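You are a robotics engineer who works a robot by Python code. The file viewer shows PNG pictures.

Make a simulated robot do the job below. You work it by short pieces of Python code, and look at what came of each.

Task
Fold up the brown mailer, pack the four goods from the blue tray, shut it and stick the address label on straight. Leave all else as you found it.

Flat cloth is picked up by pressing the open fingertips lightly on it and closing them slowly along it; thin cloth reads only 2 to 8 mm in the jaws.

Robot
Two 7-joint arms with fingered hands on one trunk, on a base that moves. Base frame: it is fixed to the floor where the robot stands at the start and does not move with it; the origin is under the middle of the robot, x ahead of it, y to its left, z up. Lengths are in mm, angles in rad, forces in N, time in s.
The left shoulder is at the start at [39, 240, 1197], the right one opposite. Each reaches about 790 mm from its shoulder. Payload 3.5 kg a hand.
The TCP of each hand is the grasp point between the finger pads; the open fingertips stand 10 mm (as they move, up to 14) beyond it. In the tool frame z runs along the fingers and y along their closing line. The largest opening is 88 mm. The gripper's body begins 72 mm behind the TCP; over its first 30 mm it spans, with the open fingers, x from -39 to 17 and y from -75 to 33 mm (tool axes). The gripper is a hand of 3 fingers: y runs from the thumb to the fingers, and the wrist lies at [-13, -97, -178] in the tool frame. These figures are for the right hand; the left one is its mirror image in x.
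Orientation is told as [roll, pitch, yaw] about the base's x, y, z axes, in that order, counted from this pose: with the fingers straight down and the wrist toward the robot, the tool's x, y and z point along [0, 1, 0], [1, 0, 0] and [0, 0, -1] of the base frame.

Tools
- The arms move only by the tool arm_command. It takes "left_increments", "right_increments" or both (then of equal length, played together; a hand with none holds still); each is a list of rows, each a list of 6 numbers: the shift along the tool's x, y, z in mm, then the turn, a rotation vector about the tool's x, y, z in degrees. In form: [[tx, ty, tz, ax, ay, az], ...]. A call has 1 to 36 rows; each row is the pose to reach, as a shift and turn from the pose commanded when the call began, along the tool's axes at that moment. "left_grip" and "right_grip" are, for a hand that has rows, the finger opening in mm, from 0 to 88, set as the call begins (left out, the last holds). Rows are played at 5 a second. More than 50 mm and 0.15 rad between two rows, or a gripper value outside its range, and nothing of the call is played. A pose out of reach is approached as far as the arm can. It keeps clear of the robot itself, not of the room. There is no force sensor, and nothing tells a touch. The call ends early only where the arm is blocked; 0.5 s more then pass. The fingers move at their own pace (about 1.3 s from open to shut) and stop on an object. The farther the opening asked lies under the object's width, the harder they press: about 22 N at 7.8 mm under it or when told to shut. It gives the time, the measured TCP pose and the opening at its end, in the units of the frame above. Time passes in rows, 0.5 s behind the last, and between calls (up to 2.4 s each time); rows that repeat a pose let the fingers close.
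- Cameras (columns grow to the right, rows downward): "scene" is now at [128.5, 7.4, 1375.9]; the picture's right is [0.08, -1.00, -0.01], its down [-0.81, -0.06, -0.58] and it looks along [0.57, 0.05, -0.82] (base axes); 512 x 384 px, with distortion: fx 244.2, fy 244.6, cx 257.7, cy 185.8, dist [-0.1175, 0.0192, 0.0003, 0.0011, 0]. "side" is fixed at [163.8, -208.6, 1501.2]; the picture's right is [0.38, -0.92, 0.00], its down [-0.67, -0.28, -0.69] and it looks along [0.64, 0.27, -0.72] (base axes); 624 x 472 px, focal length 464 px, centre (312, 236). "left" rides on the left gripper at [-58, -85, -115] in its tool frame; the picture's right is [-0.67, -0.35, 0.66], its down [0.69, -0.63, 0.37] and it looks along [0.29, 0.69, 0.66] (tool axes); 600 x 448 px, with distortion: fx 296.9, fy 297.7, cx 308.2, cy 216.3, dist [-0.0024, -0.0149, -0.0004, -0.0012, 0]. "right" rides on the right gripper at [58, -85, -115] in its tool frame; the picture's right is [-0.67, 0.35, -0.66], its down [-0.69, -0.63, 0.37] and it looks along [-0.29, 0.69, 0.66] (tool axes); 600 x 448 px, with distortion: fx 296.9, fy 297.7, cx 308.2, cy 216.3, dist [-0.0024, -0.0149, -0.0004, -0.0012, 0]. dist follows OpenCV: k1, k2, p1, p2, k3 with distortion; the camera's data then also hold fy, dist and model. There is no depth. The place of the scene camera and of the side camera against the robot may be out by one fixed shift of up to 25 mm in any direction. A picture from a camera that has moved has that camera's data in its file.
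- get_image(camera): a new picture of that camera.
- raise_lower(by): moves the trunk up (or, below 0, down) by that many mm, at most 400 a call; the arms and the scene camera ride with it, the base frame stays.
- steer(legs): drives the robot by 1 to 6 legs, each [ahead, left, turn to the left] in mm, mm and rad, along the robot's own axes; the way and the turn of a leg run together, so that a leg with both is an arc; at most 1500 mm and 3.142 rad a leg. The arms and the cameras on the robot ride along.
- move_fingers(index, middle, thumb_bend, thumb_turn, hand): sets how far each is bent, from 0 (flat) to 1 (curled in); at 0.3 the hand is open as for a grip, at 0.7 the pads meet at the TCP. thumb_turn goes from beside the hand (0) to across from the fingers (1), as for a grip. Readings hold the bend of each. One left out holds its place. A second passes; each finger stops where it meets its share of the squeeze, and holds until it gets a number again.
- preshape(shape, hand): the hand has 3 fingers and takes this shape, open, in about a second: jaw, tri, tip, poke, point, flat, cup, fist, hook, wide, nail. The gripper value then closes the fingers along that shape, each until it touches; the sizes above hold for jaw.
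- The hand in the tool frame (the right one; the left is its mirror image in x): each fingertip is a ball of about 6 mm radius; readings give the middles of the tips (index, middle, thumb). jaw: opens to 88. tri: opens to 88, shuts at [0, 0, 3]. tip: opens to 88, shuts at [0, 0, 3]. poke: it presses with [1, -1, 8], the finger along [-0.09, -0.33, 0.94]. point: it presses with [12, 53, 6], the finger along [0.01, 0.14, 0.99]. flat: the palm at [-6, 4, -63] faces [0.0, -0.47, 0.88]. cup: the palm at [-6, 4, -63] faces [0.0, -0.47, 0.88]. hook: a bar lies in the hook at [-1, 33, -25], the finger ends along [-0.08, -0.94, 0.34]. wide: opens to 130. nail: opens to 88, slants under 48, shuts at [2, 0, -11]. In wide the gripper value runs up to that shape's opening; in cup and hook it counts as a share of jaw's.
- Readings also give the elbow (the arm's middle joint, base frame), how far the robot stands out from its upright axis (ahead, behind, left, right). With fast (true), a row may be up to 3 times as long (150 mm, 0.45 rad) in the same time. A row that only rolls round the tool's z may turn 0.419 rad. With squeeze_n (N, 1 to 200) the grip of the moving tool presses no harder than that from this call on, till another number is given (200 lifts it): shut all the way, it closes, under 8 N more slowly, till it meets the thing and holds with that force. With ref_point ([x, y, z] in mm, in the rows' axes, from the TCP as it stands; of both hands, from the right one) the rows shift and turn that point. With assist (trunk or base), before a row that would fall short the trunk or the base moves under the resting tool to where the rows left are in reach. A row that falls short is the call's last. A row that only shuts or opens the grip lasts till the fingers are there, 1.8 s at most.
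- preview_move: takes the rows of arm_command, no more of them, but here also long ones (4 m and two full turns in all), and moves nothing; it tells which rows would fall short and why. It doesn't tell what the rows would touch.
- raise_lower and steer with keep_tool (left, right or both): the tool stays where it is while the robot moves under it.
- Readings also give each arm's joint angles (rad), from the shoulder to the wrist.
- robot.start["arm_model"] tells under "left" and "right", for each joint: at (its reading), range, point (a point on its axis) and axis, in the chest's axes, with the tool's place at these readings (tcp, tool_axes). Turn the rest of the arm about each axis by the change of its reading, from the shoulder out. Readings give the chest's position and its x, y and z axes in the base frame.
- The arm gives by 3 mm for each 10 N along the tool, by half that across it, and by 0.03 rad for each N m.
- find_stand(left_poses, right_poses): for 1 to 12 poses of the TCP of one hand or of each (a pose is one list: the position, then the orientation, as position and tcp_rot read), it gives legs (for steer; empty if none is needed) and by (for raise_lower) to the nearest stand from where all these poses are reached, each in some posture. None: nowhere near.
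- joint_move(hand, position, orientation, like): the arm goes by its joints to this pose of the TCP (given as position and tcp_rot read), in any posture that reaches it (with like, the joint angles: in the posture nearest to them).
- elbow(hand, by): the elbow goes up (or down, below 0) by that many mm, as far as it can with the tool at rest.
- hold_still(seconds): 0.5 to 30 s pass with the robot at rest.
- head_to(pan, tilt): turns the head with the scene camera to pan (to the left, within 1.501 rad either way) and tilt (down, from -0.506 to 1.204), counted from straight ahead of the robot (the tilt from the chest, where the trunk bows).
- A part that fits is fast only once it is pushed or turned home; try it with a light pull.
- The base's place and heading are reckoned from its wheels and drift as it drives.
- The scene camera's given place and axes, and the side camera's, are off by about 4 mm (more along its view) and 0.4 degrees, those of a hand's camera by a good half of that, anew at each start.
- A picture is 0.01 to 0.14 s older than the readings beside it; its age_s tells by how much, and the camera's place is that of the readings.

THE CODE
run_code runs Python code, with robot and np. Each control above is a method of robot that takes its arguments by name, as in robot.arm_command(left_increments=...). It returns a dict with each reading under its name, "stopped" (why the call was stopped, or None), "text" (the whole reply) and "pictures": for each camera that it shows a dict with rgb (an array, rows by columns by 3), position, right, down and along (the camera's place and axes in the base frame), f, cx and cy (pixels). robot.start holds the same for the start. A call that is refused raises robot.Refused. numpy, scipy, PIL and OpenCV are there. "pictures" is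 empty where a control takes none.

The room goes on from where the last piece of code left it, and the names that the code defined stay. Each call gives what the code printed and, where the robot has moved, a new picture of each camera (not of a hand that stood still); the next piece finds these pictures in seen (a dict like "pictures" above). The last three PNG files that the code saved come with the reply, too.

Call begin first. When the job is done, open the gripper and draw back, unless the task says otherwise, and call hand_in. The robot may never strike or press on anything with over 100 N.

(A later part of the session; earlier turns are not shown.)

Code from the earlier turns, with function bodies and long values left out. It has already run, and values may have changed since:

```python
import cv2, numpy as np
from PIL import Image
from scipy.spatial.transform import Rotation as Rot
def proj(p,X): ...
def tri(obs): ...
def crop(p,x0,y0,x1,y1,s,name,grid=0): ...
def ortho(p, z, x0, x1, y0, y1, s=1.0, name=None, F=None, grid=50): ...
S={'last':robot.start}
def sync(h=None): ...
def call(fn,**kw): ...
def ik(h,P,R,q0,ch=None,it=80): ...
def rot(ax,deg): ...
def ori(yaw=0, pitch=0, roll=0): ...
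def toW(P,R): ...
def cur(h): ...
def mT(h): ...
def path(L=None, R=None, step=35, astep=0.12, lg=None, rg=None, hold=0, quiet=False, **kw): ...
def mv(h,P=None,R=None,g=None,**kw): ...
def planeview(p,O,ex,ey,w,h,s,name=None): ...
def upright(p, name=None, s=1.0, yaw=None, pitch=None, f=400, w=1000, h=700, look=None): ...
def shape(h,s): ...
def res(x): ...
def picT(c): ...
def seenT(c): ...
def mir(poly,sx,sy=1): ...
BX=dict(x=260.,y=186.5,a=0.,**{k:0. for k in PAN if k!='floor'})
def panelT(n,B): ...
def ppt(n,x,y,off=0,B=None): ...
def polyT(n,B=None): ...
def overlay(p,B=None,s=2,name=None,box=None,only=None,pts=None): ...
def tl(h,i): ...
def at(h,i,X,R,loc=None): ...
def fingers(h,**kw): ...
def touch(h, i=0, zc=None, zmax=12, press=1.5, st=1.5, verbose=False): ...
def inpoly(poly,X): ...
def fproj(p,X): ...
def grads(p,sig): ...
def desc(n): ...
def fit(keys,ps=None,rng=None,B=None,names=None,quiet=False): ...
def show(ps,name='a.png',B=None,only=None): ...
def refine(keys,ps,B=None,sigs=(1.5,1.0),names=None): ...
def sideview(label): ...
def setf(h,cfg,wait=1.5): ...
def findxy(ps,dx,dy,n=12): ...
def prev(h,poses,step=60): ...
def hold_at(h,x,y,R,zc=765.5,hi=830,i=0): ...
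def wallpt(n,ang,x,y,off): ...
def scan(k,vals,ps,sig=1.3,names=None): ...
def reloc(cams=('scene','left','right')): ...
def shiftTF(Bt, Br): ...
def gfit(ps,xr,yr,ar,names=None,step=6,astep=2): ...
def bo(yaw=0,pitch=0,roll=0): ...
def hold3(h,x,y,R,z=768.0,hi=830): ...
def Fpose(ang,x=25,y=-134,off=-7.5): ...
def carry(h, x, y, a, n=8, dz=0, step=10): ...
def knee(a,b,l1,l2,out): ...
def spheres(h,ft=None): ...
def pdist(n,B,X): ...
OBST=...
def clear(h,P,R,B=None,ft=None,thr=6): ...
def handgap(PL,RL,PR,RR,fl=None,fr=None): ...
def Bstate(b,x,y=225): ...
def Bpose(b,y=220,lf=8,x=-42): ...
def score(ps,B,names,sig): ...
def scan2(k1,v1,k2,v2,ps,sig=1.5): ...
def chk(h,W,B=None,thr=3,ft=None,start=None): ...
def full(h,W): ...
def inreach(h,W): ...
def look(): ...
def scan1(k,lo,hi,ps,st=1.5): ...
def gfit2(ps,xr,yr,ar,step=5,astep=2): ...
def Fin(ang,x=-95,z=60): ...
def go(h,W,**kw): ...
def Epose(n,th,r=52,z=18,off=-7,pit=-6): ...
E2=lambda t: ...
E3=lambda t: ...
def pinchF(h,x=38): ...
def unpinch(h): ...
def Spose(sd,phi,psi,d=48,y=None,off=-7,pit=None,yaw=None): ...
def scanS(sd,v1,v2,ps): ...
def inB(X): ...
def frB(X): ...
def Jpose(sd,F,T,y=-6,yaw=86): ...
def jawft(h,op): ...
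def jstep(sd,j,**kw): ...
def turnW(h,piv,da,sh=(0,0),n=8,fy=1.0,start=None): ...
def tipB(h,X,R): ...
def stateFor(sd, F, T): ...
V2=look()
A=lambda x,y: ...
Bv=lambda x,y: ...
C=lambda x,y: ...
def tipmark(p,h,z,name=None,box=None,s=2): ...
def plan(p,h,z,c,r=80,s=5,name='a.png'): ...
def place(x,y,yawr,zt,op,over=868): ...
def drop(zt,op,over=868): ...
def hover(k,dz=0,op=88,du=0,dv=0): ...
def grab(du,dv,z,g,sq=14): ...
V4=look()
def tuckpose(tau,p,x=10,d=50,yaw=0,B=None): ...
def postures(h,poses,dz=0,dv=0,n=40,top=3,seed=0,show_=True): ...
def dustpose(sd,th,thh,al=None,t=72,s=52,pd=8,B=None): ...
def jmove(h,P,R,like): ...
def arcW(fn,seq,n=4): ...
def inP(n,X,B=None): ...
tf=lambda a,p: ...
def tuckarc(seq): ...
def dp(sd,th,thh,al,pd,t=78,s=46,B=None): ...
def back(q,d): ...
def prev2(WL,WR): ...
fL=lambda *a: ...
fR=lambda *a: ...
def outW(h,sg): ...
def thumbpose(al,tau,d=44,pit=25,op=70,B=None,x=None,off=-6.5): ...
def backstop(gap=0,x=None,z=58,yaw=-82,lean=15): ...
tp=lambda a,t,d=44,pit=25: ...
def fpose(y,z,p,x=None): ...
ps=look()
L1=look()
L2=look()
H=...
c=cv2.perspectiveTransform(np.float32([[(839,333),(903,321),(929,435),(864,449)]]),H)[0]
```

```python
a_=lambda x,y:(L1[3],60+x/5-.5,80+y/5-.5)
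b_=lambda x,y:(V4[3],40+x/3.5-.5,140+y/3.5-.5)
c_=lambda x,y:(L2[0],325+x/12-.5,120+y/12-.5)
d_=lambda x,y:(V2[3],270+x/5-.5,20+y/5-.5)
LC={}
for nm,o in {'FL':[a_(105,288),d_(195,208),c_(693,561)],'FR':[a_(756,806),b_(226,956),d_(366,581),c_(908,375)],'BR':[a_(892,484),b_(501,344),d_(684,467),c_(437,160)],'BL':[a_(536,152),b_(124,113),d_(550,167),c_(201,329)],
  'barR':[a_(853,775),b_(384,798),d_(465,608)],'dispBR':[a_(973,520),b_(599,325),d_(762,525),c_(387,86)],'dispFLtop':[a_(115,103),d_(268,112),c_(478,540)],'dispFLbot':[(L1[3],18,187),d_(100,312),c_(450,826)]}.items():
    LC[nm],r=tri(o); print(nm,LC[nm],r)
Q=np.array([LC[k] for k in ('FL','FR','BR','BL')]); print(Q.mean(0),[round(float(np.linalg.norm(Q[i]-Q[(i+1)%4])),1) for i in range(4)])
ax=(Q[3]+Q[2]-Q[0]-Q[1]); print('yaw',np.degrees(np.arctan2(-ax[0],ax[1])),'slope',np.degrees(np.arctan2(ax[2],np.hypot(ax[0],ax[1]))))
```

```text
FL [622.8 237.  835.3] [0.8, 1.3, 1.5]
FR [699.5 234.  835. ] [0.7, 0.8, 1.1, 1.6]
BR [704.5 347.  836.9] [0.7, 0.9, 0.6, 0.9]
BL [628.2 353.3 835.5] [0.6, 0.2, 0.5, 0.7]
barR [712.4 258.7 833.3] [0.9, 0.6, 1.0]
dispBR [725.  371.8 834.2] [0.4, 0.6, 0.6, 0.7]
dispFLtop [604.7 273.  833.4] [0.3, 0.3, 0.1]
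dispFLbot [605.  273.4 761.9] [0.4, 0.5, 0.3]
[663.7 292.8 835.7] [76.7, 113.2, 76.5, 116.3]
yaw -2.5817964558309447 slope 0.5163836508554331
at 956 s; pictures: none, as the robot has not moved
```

```python
RU=np.array([[1,0,0],[0,0,-1],[0,1,0.]]).T
def up(yaw=0,down=0): return rot('z',yaw)@rot('x',-down)@RU
LY=-2.6; ax=rot('z',LY)@np.array([0,1,0.]); LF=np.array([661.2,235.6,835.3])
Rg=up(LY,0); gp=(LF+10*ax-Rg@[-1,1.5,3],Rg)
Rp=up(BX['a'],12); pp=(frB([21,-47,75+22]),Rp)
Wl=[back(gp,60),gp,(gp[0]+[0,-30,40],Rg),(np.array([420,130,900.]),up(0,5)),(pp[0]+[0,0,30],Rp),pp,(pp[0]+[0,-60,0],Rp)]
OBST['disp']=([604,260,761],[727,378,835]); OBST['tray']=([557,9,761],[797,210,771])
for q in Wl: print(clear('right',*q,ft=jawft('right',2),thr=10))
for dz in (0,70):
    o=postures('right',Wl,dz,n=30,top=4)
print(S['last']['right_joint angles'])
```

```text
{}
{'idxtip/disp': 8, 'midtip/disp': 8}
{}
{}
{}
{'idx/F': 4, 'mid/F': -1, 'idx/lid': 6, 'mid/lid': 1, 'idx/tuck': 6, 'mid/tuck': 1}
{}
right dz 0 dv 0 found 18
   0.07 [-0.08, 0.89, 0.11, 1.75, 0.95, -0.74, -2.78] -> [0.18, 0.09, -0.95, 2.27, 0.26, -2.15, -1.66] [ 633. -281.  956.] [ 396. -234.  841.]
   0.06 [-0.01, 1.35, -0.35, 1.76, 0.47, -0.41, -2.0] -> [0.44, 0.25, -1.1, 2.28, 0.59, -2.37, -1.2] [ 687. -247. 1063.] [ 435. -155.  861.]
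   0.06 [-0.02, 1.32, -0.32, 1.76, 0.52, -0.43, -2.07] -> [0.42, 0.24, -1.09, 2.28, 0.56, -2.36, -1.24] [ 685. -250. 1057.] [ 433. -160.  858.]
   0.06 [0.01, 1.38, -0.4, 1.76, 0.41, -0.4, -1.91] -> [0.46, 0.27, -1.11, 2.28, 0.62, -2.39, -1.16] [ 689. -242. 1071.] [ 438. -147.  864.]
right dz 70 dv 0 found 17
   0.23 [0.08, 1.19, -0.49, 1.57, 0.22, -0.3, -1.93] -> [0.27, 0.26, -1.08, 2.11, 0.21, -1.93, -1.48] [ 669. -237. 1086.] [ 444. -207.  918.]
   0.23 [0.08, 1.19, -0.49, 1.57, 0.21, -0.3, -1.92] -> [0.27, 0.26, -1.08, 2.11, 0.22, -1.93, -1.47] [ 669. -236. 1086.] [ 444. -206.  919.]
   0.23 [0.07, 1.18, -0.47, 1.57, 0.25, -0.31, -1.97] -> [0.25, 0.25, -1.07, 2.11, 0.2, -1.92, -1.5] [ 668. -238. 1083.] [ 442. -211.  917.]
   0.23 [0.04, 1.13, -0.39, 1.56, 0.4, -0.32, -2.17] -> [0.18, 0.21, -1.02, 2.1, 0.13, -1.86, -1.61] [ 663. -245. 1072.] [ 431. -235.  913.]
[0.283, 1.26, -0.084, 1.318, 0.744, -0.548, 0.866]
at 956 s; pictures: none, as the robot has not moved
```

```python
go('right',[(np.array([650,170,960.]),ori(0,60,0))],quiet=True)
call('raise_lower',by=70); sync()
tgt=(np.array([650,170,990.]),Rg)
q,ep,ea=ik('right',*toW(*tgt),[0.08,1.19,-0.49,1.57,0.22,-0.3,-1.93]); print(np.round(q,2),ep,ea)
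jmove('right',*tgt,q)
print(inreach('right',Wl))
go('right',[(back(gp,60)[0]+[0,0,40],Rg),back(gp,35)],hold=3)
ps=look()
Q=np.array([LC[k] for k in ('FL','FR','BR','BL')])
_=overlay(ps[3],s=2,only=[],pts=Q,name='a.png')
```

```text
[ 0.1  1.6 -0.5  1.9  0.6 -0.5 -1.8] 0.06002764260707958 0.008214015931121827
solution.py:74: UserWarning: Gimbal lock detected. Setting third angle to zero since it is not possible to uniquely determine all angles.
R tcp [649.5 170.8 990.9] err [-0.5  0.8  0.9] aerr 0.2 grip 24.7 tips [[654.5, 174.0, 972.7], [639.6, 174.2, 972.7], [648.7, 172.6, 1008.9]]
[0.026, 1.634, -0.438, 1.918, 0.553, -0.454, -1.778] [ 695.2 -253.9 1220.4]
True
R tcp [661.2 207.4 837. ] err [ 0.2 -0.2  0.2] aerr 0.3 grip 24.7 tips [[666.2, 210.6, 818.8], [651.3, 210.7, 818.8], [660.3, 209.2, 855.0]]
at 964 s; pictures: scene, right, left, side, a.png
```

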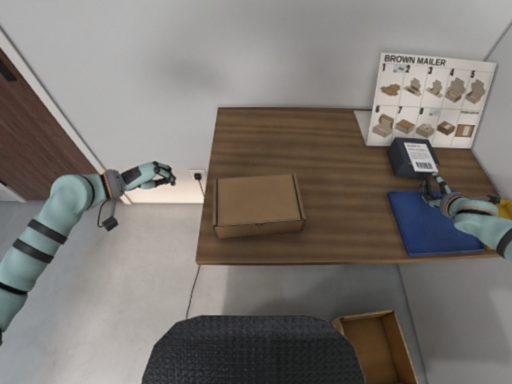

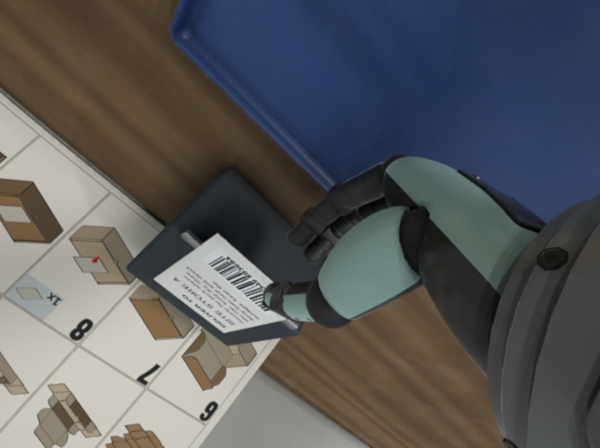

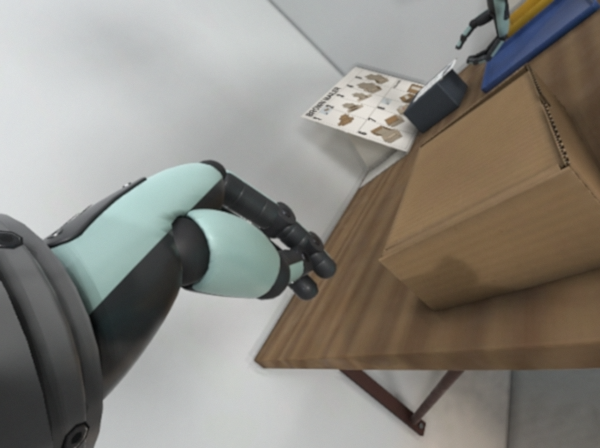

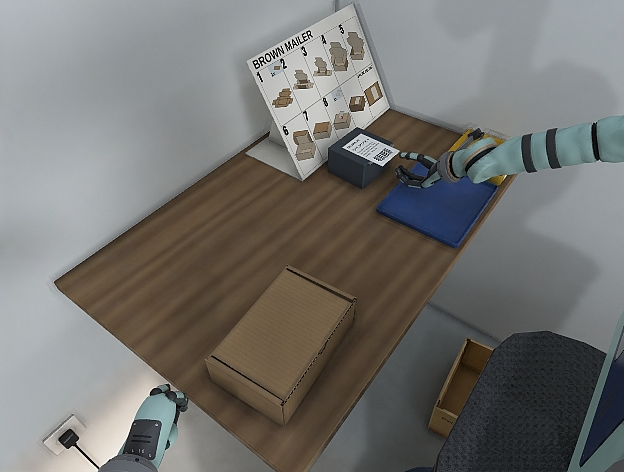

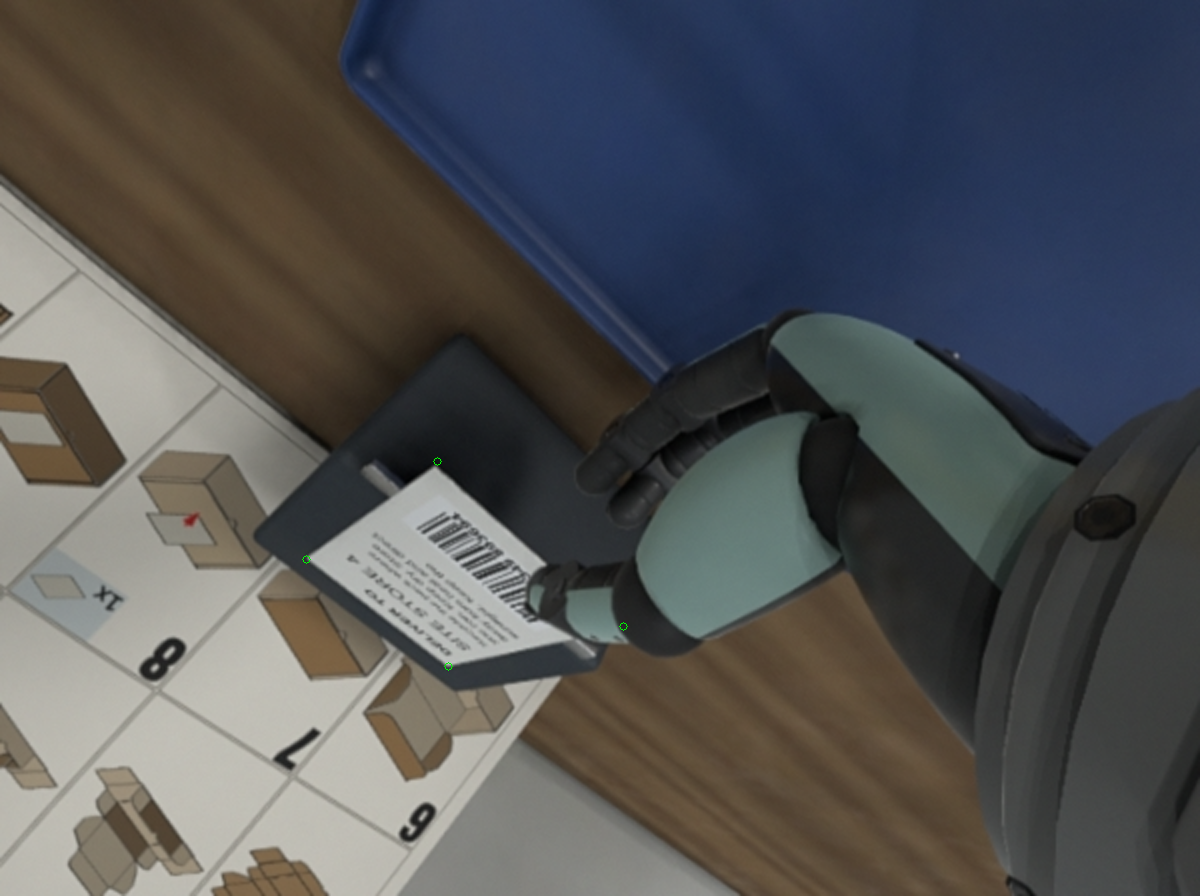

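```python
path(R=[(gp[0]+[0.5,1,0],Rg)],step=6,hold=2)
p1=look()
mv('right',g=8,hold=4,squeeze_n=8); mv('right',g=0,hold=6)
print(S['last']['right_fingertips'])
ps=look()
Image.fromarray(np.vstack([np.hstack([overlay(q[3],s=3,only=[],pts=Q,box=(110,180,370,380)),cv2.resize(q[0]['rgb'][120:195,335:435],(800,600),interpolation=cv2.INTER_CUBIC)]) for q in (p1,ps)])).save('a.png')
```

```text
R tcp [662.5 244.4 837. ] err [-0.5  0.9  0.2] aerr 0.2 grip 24.7 tips [[667.5, 247.6, 818.8], [652.6, 247.7, 818.8], [661.6, 246.2, 855.0]]
R tcp [662.7 244.1 837. ] err [-0.3  0.6  0.2] aerr 0.0 grip 7.0 tips [[667.2, 248.3, 827.3], [654.1, 247.7, 826.7], [663.3, 247.5, 848.0]]
R tcp [662.7 244.2 837. ] err [-0.4  0.7  0.2] aerr 0.2 grip 0.0 tips [[667.6, 246.8, 833.3], [653.3, 247.2, 832.7], [662.9, 246.3, 842.5]]
[[4.8, 3.7, 2.8], [-9.5, 4.3, 2.5], [0.1, -5.5, 2.1]]
at 970 s; pictures: scene, right, side, a.png
```

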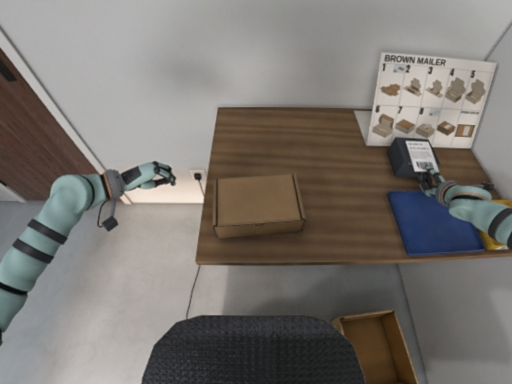

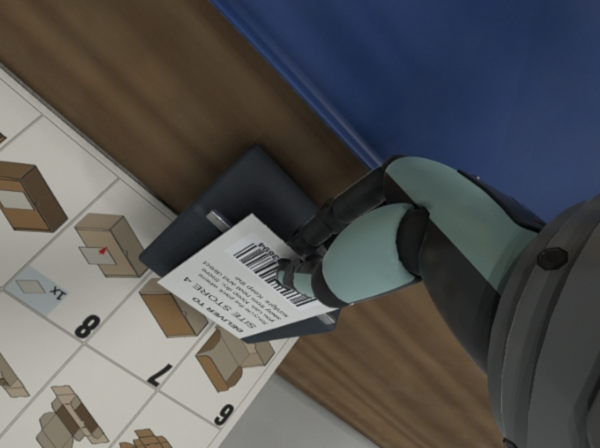

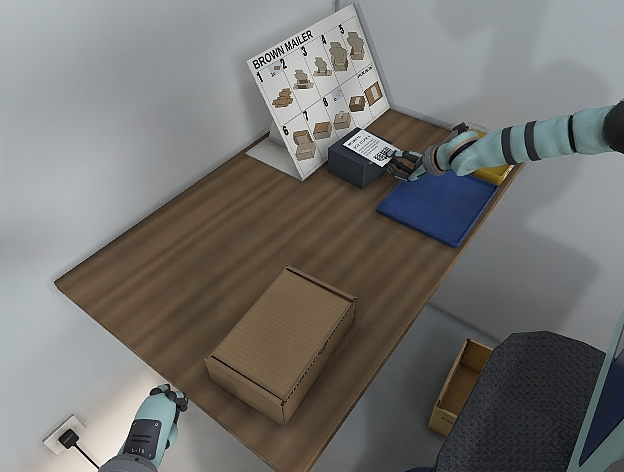

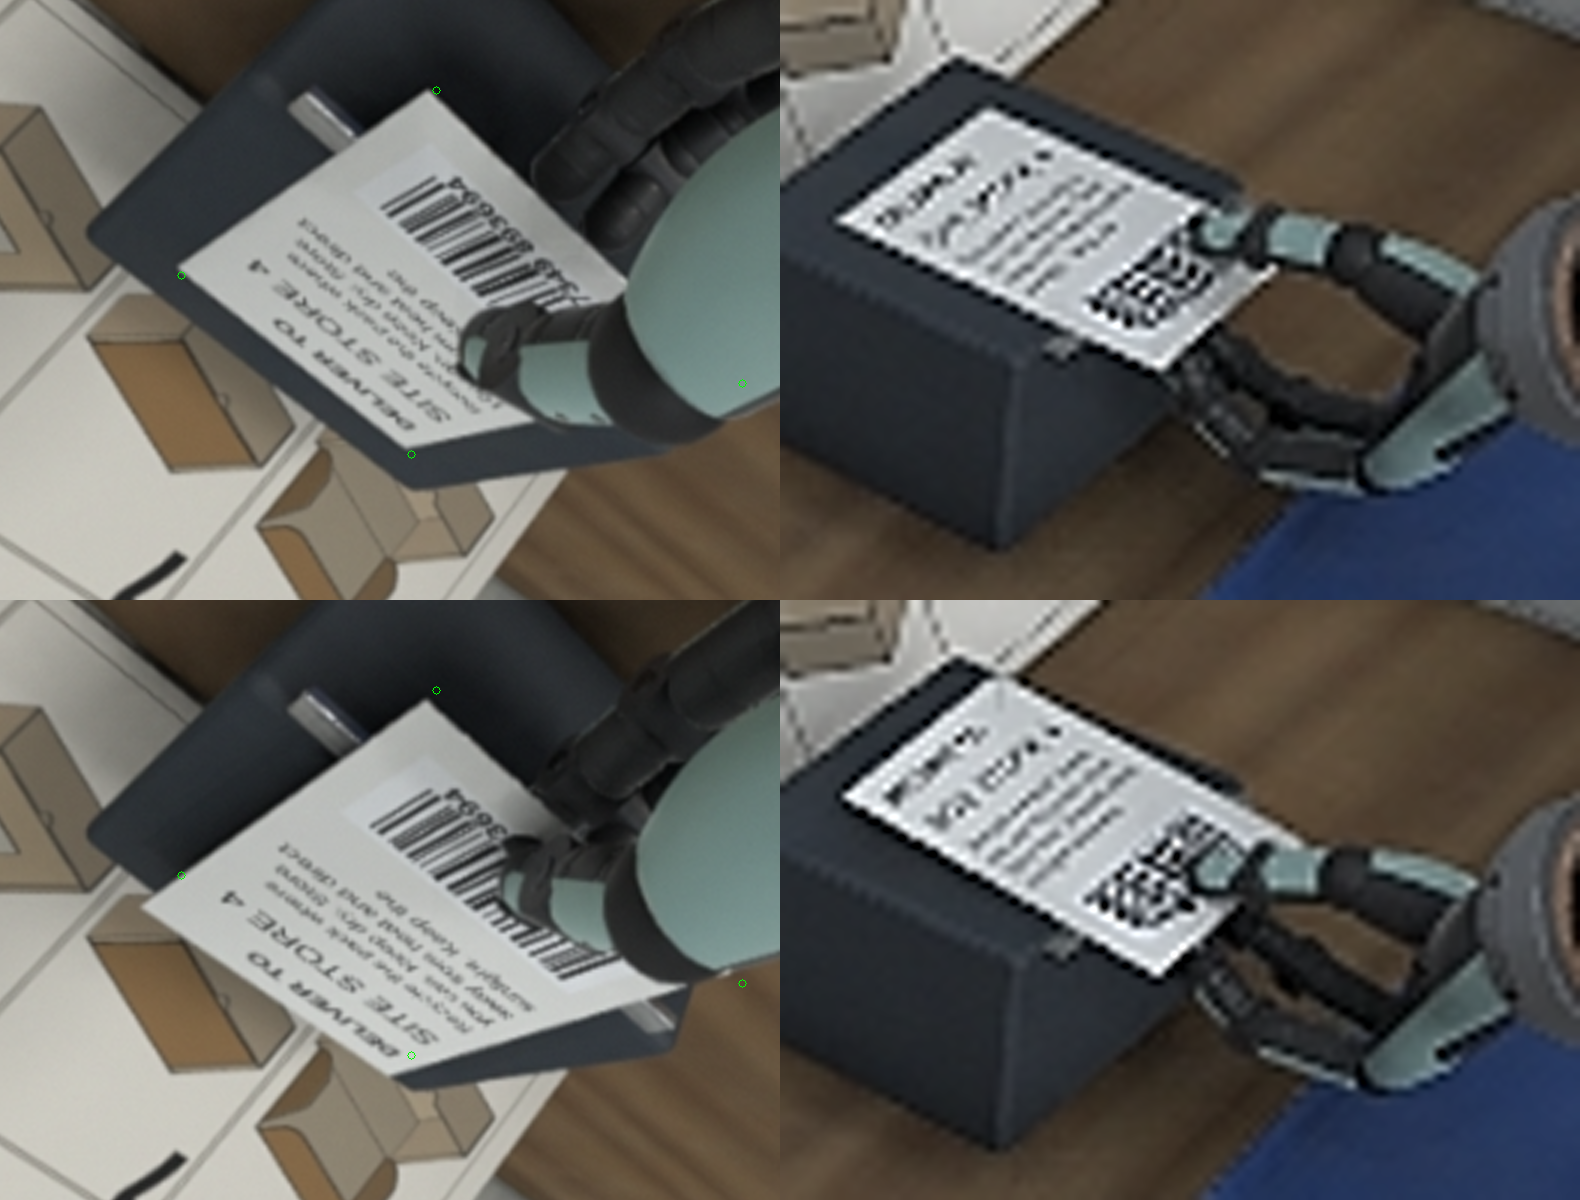

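```python
P,R=cur('right'); path(R=[(P+[0,-4,10],R),(P+[0,-40,45],R)],step=6,quiet=True)
go('right',[(np.array([420,120,895.]),up(0,5)),(frB([21,-47,75+58]),up(BX['a'],10))],step=20,hold=3)
go('left',[(np.array([40,200,905.]),bo(-75,15,0))],quiet=True)
ps=look()
crop(ps[3],130,190,370,400,4,'a.png',grid=20)
crop(ps[0],250,240,380,370,7,'b.png',grid=10)
```

```text
R tcp [180.7 100.8 893.9] err [ 0.4 -0.1 -0.8] aerr 0.3 grip 0.0 tips [[185.3, 103.4, 889.8], [170.6, 102.1, 889.4], [180.5, 103.9, 898.9]]
at 980 s; pictures: scene, right, left, side, a.png, b.png
```

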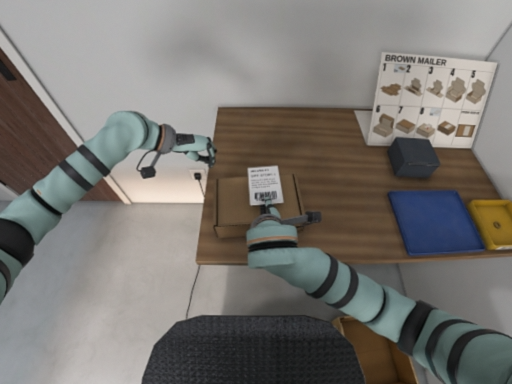

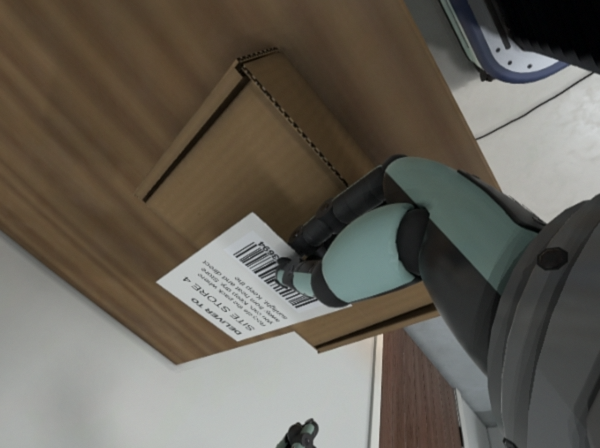

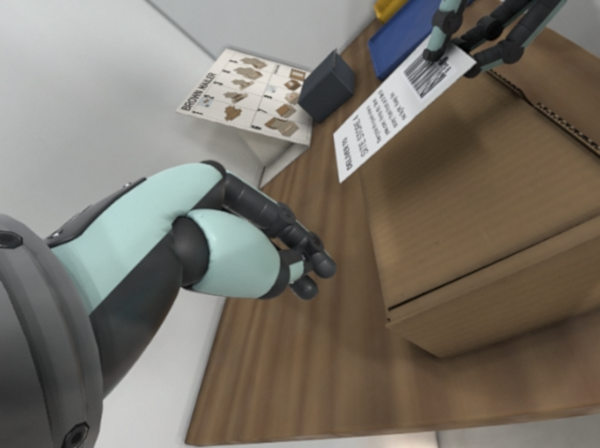

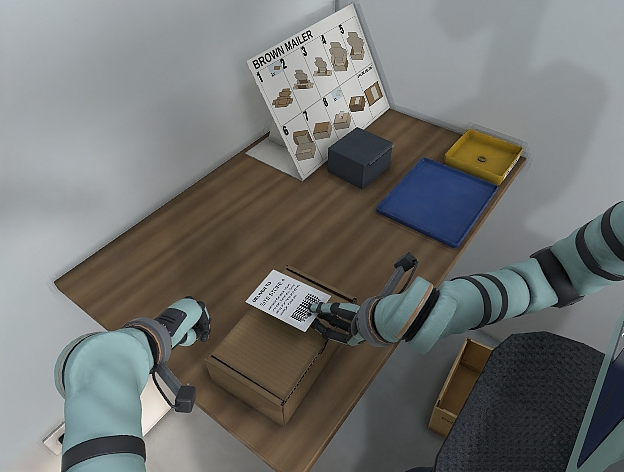

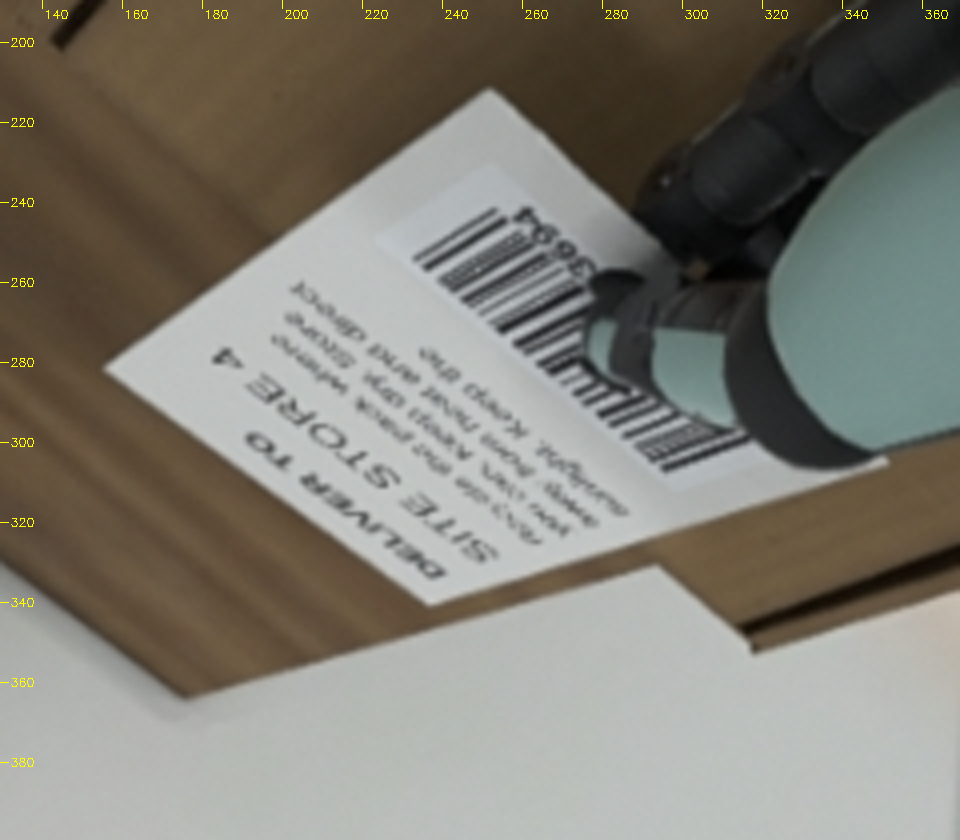

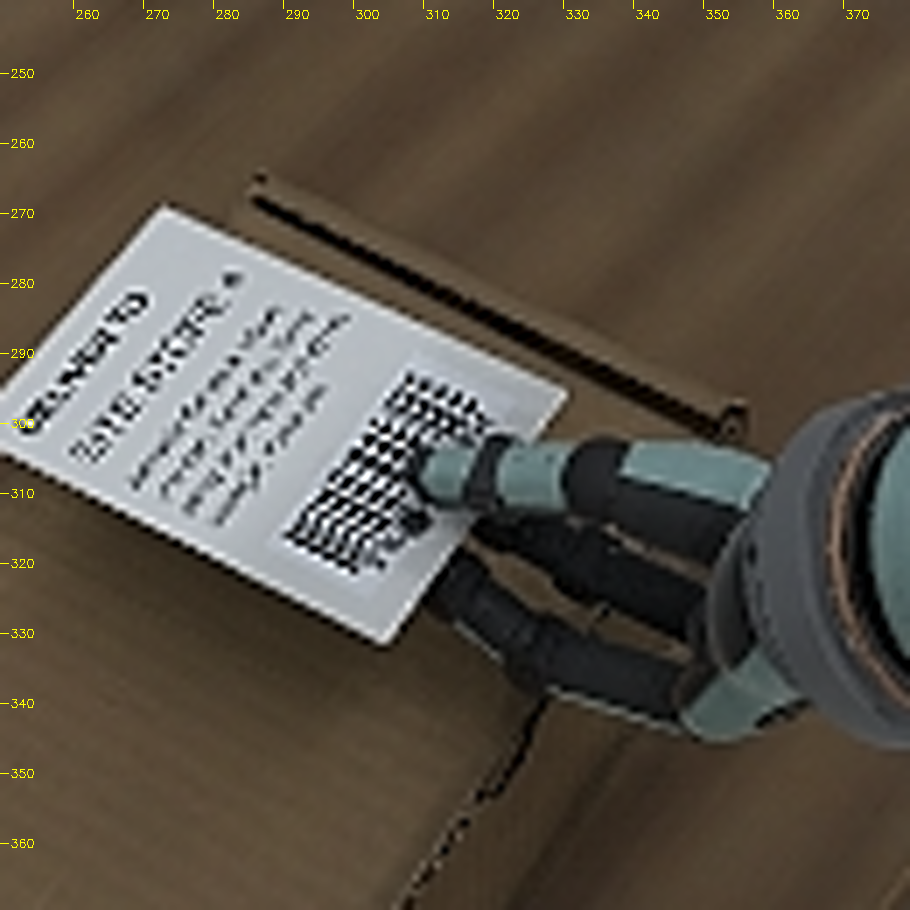

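```python
from scipy.optimize import least_squares
LM=np.array([[-38.1,-57.15,0],[38.1,-57.15,0],[38.1,57.15,0],[-38.1,57.15,0]])
def labpts(x): return LM@Rot.from_euler('ZXY',x[3:6],degrees=True).as_matrix().T+x[:3]
def labfit(obs,x0):
    f=lambda x:np.concatenate([(proj(p,labpts(x)[[i]])[0]-[u,v])*w for i,p,u,v,w in obs])
    r=least_squares(f,x0); print(r.x.round(2),'res',np.abs(r.fun).max().round(1)); return r.x
r_=lambda i,x,y:(i,ps[3],130+x/4-.5,190+y/4-.5,1)
s_=lambda i,x,y:(i,ps[0],250+x/7-.5,240+y/7-.5,1)
oR=[r_(1,490,88),r_(2,103,368),r_(3,430,606),r_(0,889,463)]
oS=[s_(2,165,205),s_(1,569,392),s_(0,387,646),(3,ps[0],245.5,301,1)]
oL=[(3,ps[2],340,183,1),(2,ps[2],334,135,1),(0,ps[2],476,63,1)]
x0=np.array([176,150,893,5,0,0.])
xR=labfit(oR,x0); xS=labfit(oS,x0); xA=labfit(oR+oS+oL,x0)
for cams in ([0],[1],[2],[3],[0,1,2,3]):
    B2=dict(BX); B2.update(B=90,lid=90.5); refine(['x','y','a'],[ps[i] for i in cams],B2,names=['floor','F','lid','SL','SR'])
P,R=mT('right'); print('label in tool',(labpts(xR)-P)@R)
```

```text
[174.3 151.2 890.    4.1  -4.2  -1.8] res 0.3
[178.8 151.9 883.2   4.2  -3.4  -2.9] res 0.1
[175.  148.9 891.2   4.2  -4.7  -2.3] res 2.6
{'x': 155.0, 'y': 143.6, 'a': 5.2} 184
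{'x': 161.3, 'y': 147.3, 'a': 5.7} 99
{'x': 154.1, 'y': 144.6, 'a': 5.3} 66
{'x': 160.1, 'y': 146.0, 'a': 4.8} 71
{'x': 154.4, 'y': 144.7, 'a': 5.7} 363
label in tool [[-41.    1.9  -4.8]
 [ 35.2   0.   -6.6]
 [ 37.5 -12.  107. ]
 [-38.7 -10.1 108.8]]
at 980 s; pictures: none, as the robot has not moved
```

```python
def lidviews(ps,z=836.2,s=2.8,name='a.png',extra=None):
    ims=[]
    for p in ps:
        im=ortho(p,z,-135,135,-95,95,s=s,F=(np.array([BX['x'],BX['y']]),np.radians(BX['a'])),grid=0)
        px=lambda x,y:(int(round((x+135)*s)),int(round((95-y)*s)))
        for x in (-112.3,112.3):
            for y in (-73,73): cv2.drawMarker(im,px(x,y),(255,0,0),cv2.MARKER_CROSS,14,1)
        for y in (-60,-30,0,30,60):
            for x in (-104.5,104.5): cv2.circle(im,px(x,y),1,(255,0,0),-1)
        for x in range(-90,91,30):
            for y in (-71,71.8): cv2.circle(im,px(x,y),1,(255,0,0),-1)
        for x,y in LM[:,:2]+[21,0]: cv2.drawMarker(im,px(x,y),(0,255,255),cv2.MARKER_CROSS,12,1)
        ims.append(im)
    if len(ims)%2: ims.append(ims[0]*0)
    Image.fromarray(np.vstack([np.hstack(ims[i:i+2]) for i in range(0,len(ims),2)])).save(name)
BX.update(x=155,y=144.6,a=5.3,B=90,lid=90.5)
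lidviews(ps)
```

```text
at 980 s; pictures: a.png
```

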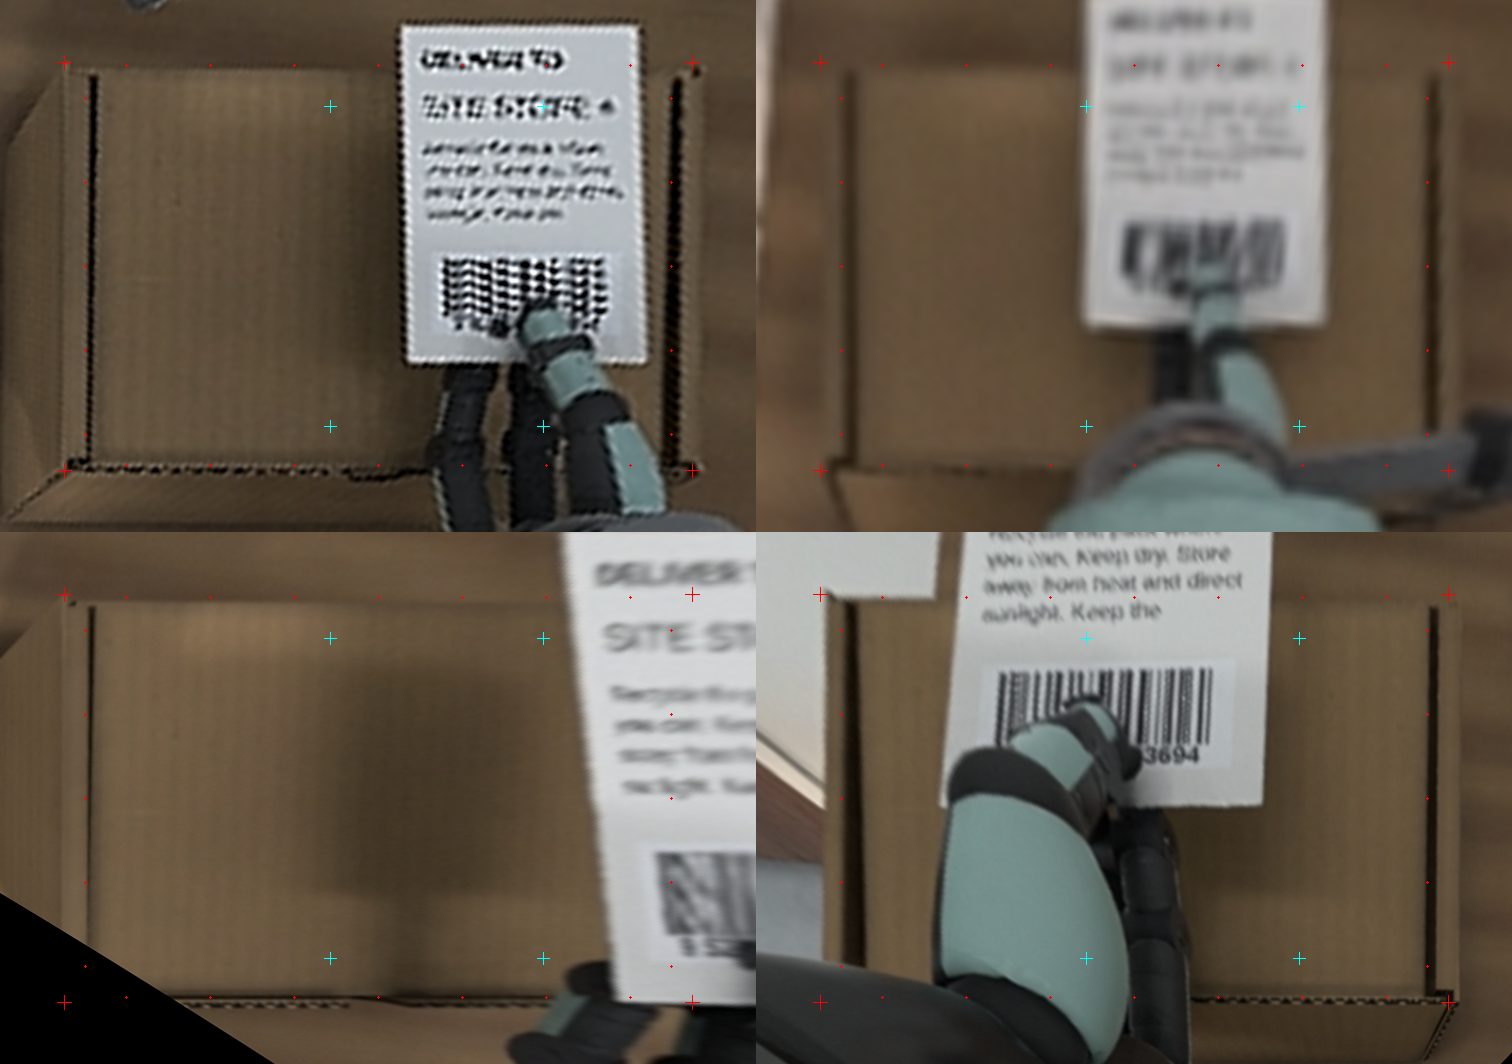

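```python
c=frB([2,-1,0]); BX.update(x=float(c[0]),y=float(c[1]),a=4.75)
go('left',[(np.array([20,150,880.]),bo(-100,20,0))],quiet=True)
ps=look(); P,R=mT('right')
im=planeview(ps[2],P+R@[-9,50,-80],R[:,2],-R[:,1],120,90,8)
im=np.ascontiguousarray(im)
for zz in range(-80,41,10):
    for yy in range(-40,51,10): cv2.circle(im,((zz+80)*8,(yy+40)*8),2,(0,255,255) if zz or yy else (255,0,0),-1)
Image.fromarray(im).save('a.png')
```

```text
at 981 s; pictures: scene, left, side, a.png
```

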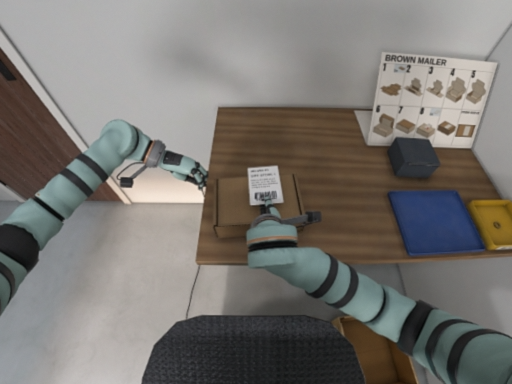

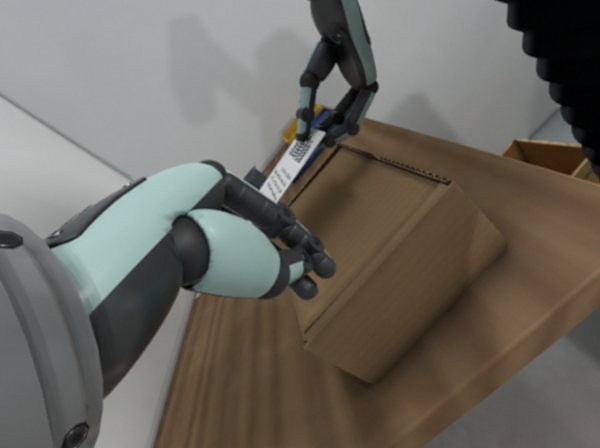

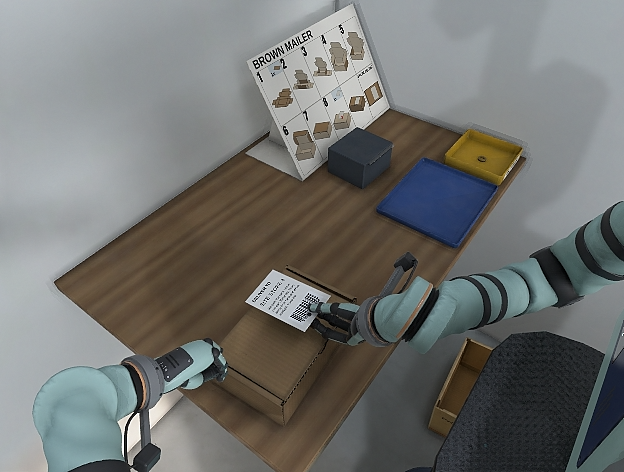

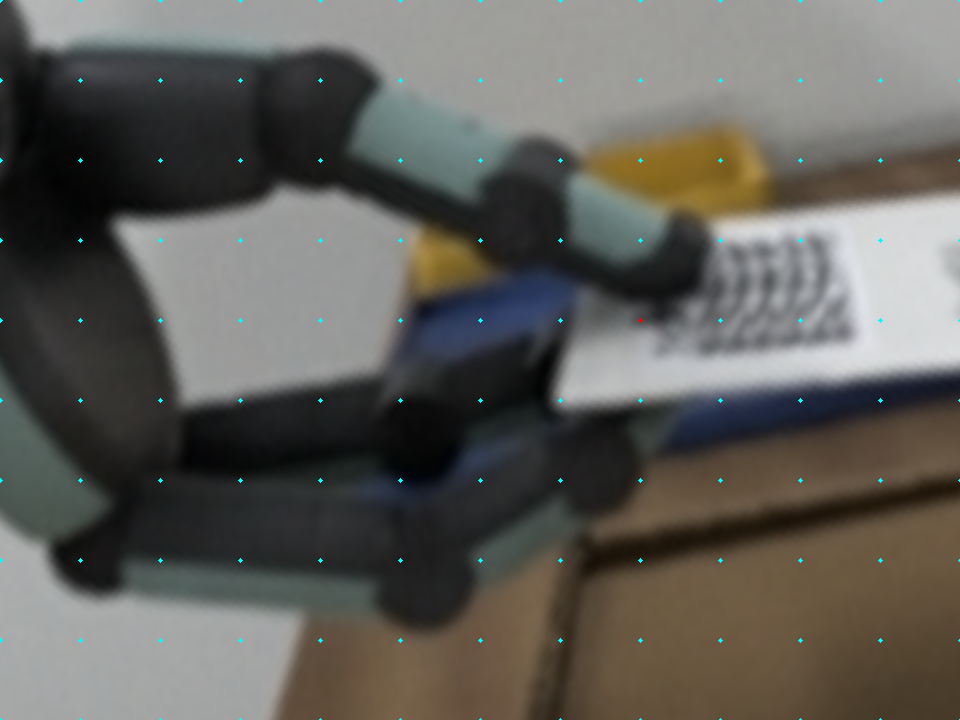

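```python
P,R=mT('right'); RLt=R.T@Rot.from_euler('ZXY',xR[3:6],degrees=True).as_matrix(); cLt=R.T@(xR[:3]-P)
ZL=836.0
def labpose(dz,slope=13.4,dx=0,dy=0,da=0):
    RL=rot('z',BX['a']+da)@rot('x',-slope); far=frB([21+dx,56.6+dy,0]); far[2]=ZL+dz
    c=far-RL@[0,57.15,0]; Rh=RL@RLt.T
    return (c-Rh@cLt,Rh)
go('left',[(np.array([30,190,900.]),bo(-80,19,0))],quiet=True)
shape('left','poke'); call('hold_still',seconds=1.5); print(S['last']['left_fingertips'])
q=labpose(6); print(inB(q[0]),clear('right',*labpose(0),thr=10))
print(inreach('right',[labpose(20),q,labpose(0)]))
path(R=[labpose(20),q],step=6,astep=0.05,hold=3)
ps=look(); lidviews(ps,z=838)
```

```text
[[-1.9, -1.7, 2.4], [7.5, -3.0, -38.8], [-5.2, -2.6, -34.5]]
[ 24.  -48.4 105.3] {'mid/F': 10}
True
R tcp [185.6  95.8 867.8] err [ 0.5 -1.8  0.8] aerr 0.3 grip 0.0 tips [[191.3, 97.7, 864.4], [176.1, 95.6, 862.0], [185.4, 99.6, 872.3]]
at 988 s; pictures: scene, right, left, side, a.png
```

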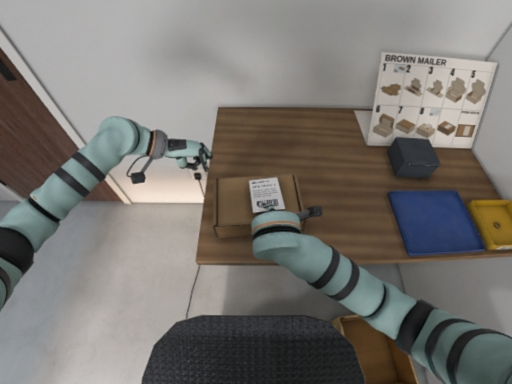

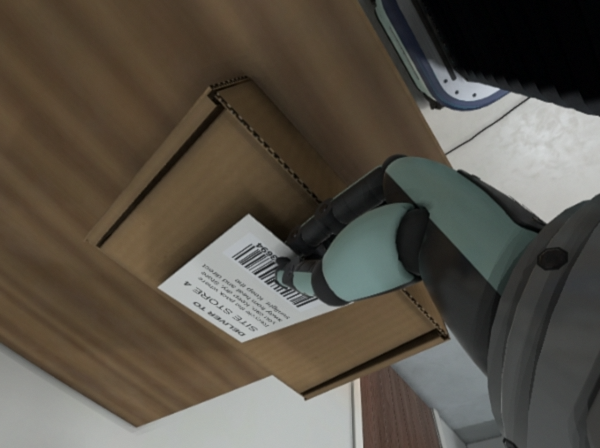

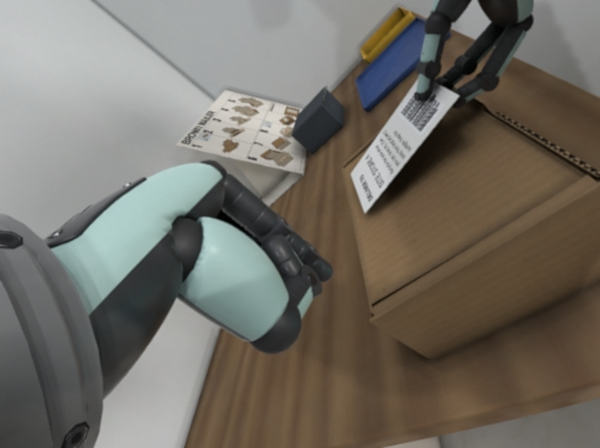

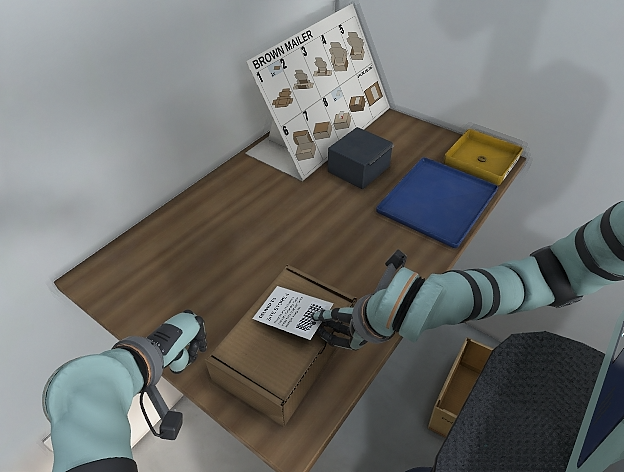

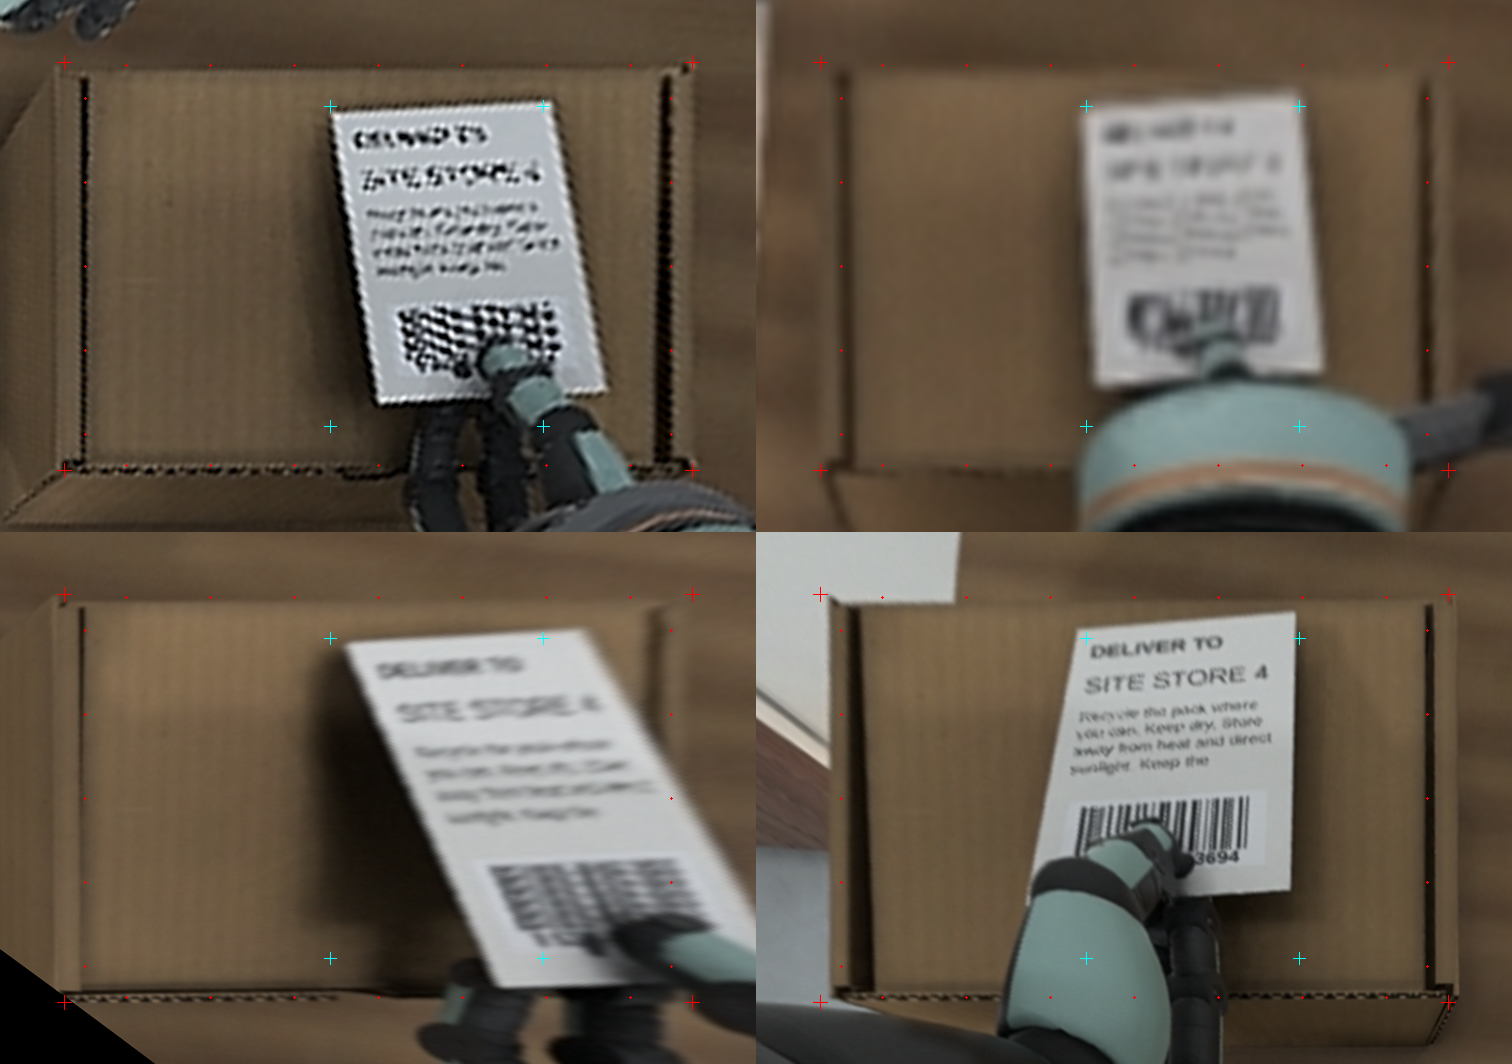

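```python
def labedges(p,x,skip=()):
    g=cv2.GaussianBlur(p['rgb'][...,2].astype(np.float32),(0,0),0.6); C=labpts(x); out=[]
    for i in range(4):
        if i in skip: continue
        for t in np.linspace(.06,.94,18):
            X=C[i]+(C[(i+1)%4]-C[i])*t; u=proj(p,X[None])[0]; u2=proj(p,(X+(C[(i+1)%4]-C[i])*.01)[None])[0]; d=(u2-u)/np.linalg.norm(u2-u); n=np.array([-d[1],d[0]])
            if np.dot(n,proj(p,C.mean(0)[None])[0]-u)>0: n=-n
            w=8 if p['rgb'].shape[1]==600 else 3.5
            s=np.arange(-w,w+.01,.25); pts=(u+s[:,None]*n).astype(np.float32)
            v=cv2.remap(g,pts[None,:,0],pts[None,:,1],cv2.INTER_LINEAR)[0]
            if v[-4:].max()>95: continue
            hi=np.percentile(v,90); lo=v[-4:].mean()
            if hi<125: continue
            k=np.where(v>(hi+lo)/2)[0]
            if not len(k) or k[-1]>=len(v)-2: continue
            k=k[-1]; f=(v[k]-(hi+lo)/2)/(v[k]-v[k+1]); out.append((i,t,u+(s[k]+.25*f)*n,n))
    return out
def labrefit(pp,x,it=3,fix=None):
    x=np.array(x,float)
    for _ in range(it):
        E=[(p,labedges(p,x)) for p in pp]
        def f(y):
            C=labpts(y); r=[]
            for p,e in E:
                if not e: continue
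                X=np.array([C[i]+(C[(i+1)%4]-C[i])*t for i,t,_,_ in e]); r.append(((proj(p,X)-np.array([k[2] for k in e]))*np.array([k[3] for k in e])).sum(1))
            return np.concatenate(r)
        r=least_squares(f,x,loss='soft_l1',f_scale=.5); x=r.x
    print([len(e) for _,e in E],'centre',inB(x[:3]).round(1),'yaw %.1f slope %.1f roll %.1f'%(x[3]-BX['a'],-x[4],x[5]),'rms %.2f'%np.sqrt((r.fun**2).mean()),'far',inB(labpts(x)[2:]).round(1).tolist())
    return x
def labguess():
    P,R=mT('right'); return np.r_[P+R@cLt,Rot.from_matrix(R@RLt).as_euler('ZXY',degrees=True)]
x1=labrefit([ps[3]],labguess()); labrefit([ps[0]],x1); labrefit([ps[2]],x1); xA=labrefit([ps[0],ps[2],ps[3]],x1)
P,R=mT('right'); print((labpts(x1)-P)@R, S['last']['right_fingertips'],S['last']['right_bend'])
```

```text
[58] centre [22.5  0.6 95.1] yaw 1.7 slope 13.1 roll -2.1 rms 0.06 far [[58.9, 57.7, 83.5], [-17.2, 54.8, 80.8]]
[64] centre [19.9 -2.5 96.7] yaw 1.7 slope 13.2 roll -1.8 rms 0.27 far [[56.3, 54.5, 84.8], [-19.8, 51.7, 82.4]]
[64] centre [19.5 -1.4 96.1] yaw 1.6 slope 13.4 roll -2.3 rms 0.15 far [[56.0, 55.6, 84.3], [-20.1, 52.8, 81.4]]
[64, 64, 58] centre [22.  -1.2 95. ] yaw 2.1 slope 12.7 roll -2.3 rms 0.89 far [[58.0, 56.2, 84.0], [-18.0, 52.8, 80.9]]
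[[-38.4   2.3  -5.4]
 [ 37.6  -2.8  -5. ]
 [ 36.1 -15.4 108.6]
 [-39.9 -10.2 108.2]] [[6.0, 2.6, 2.3], [-9.3, 5.5, 2.6], [0.1, -5.5, 2.1]] [0.7, 0.71, 0.7, 1.0]
at 988 s; pictures: none, as the robot has not moved
```

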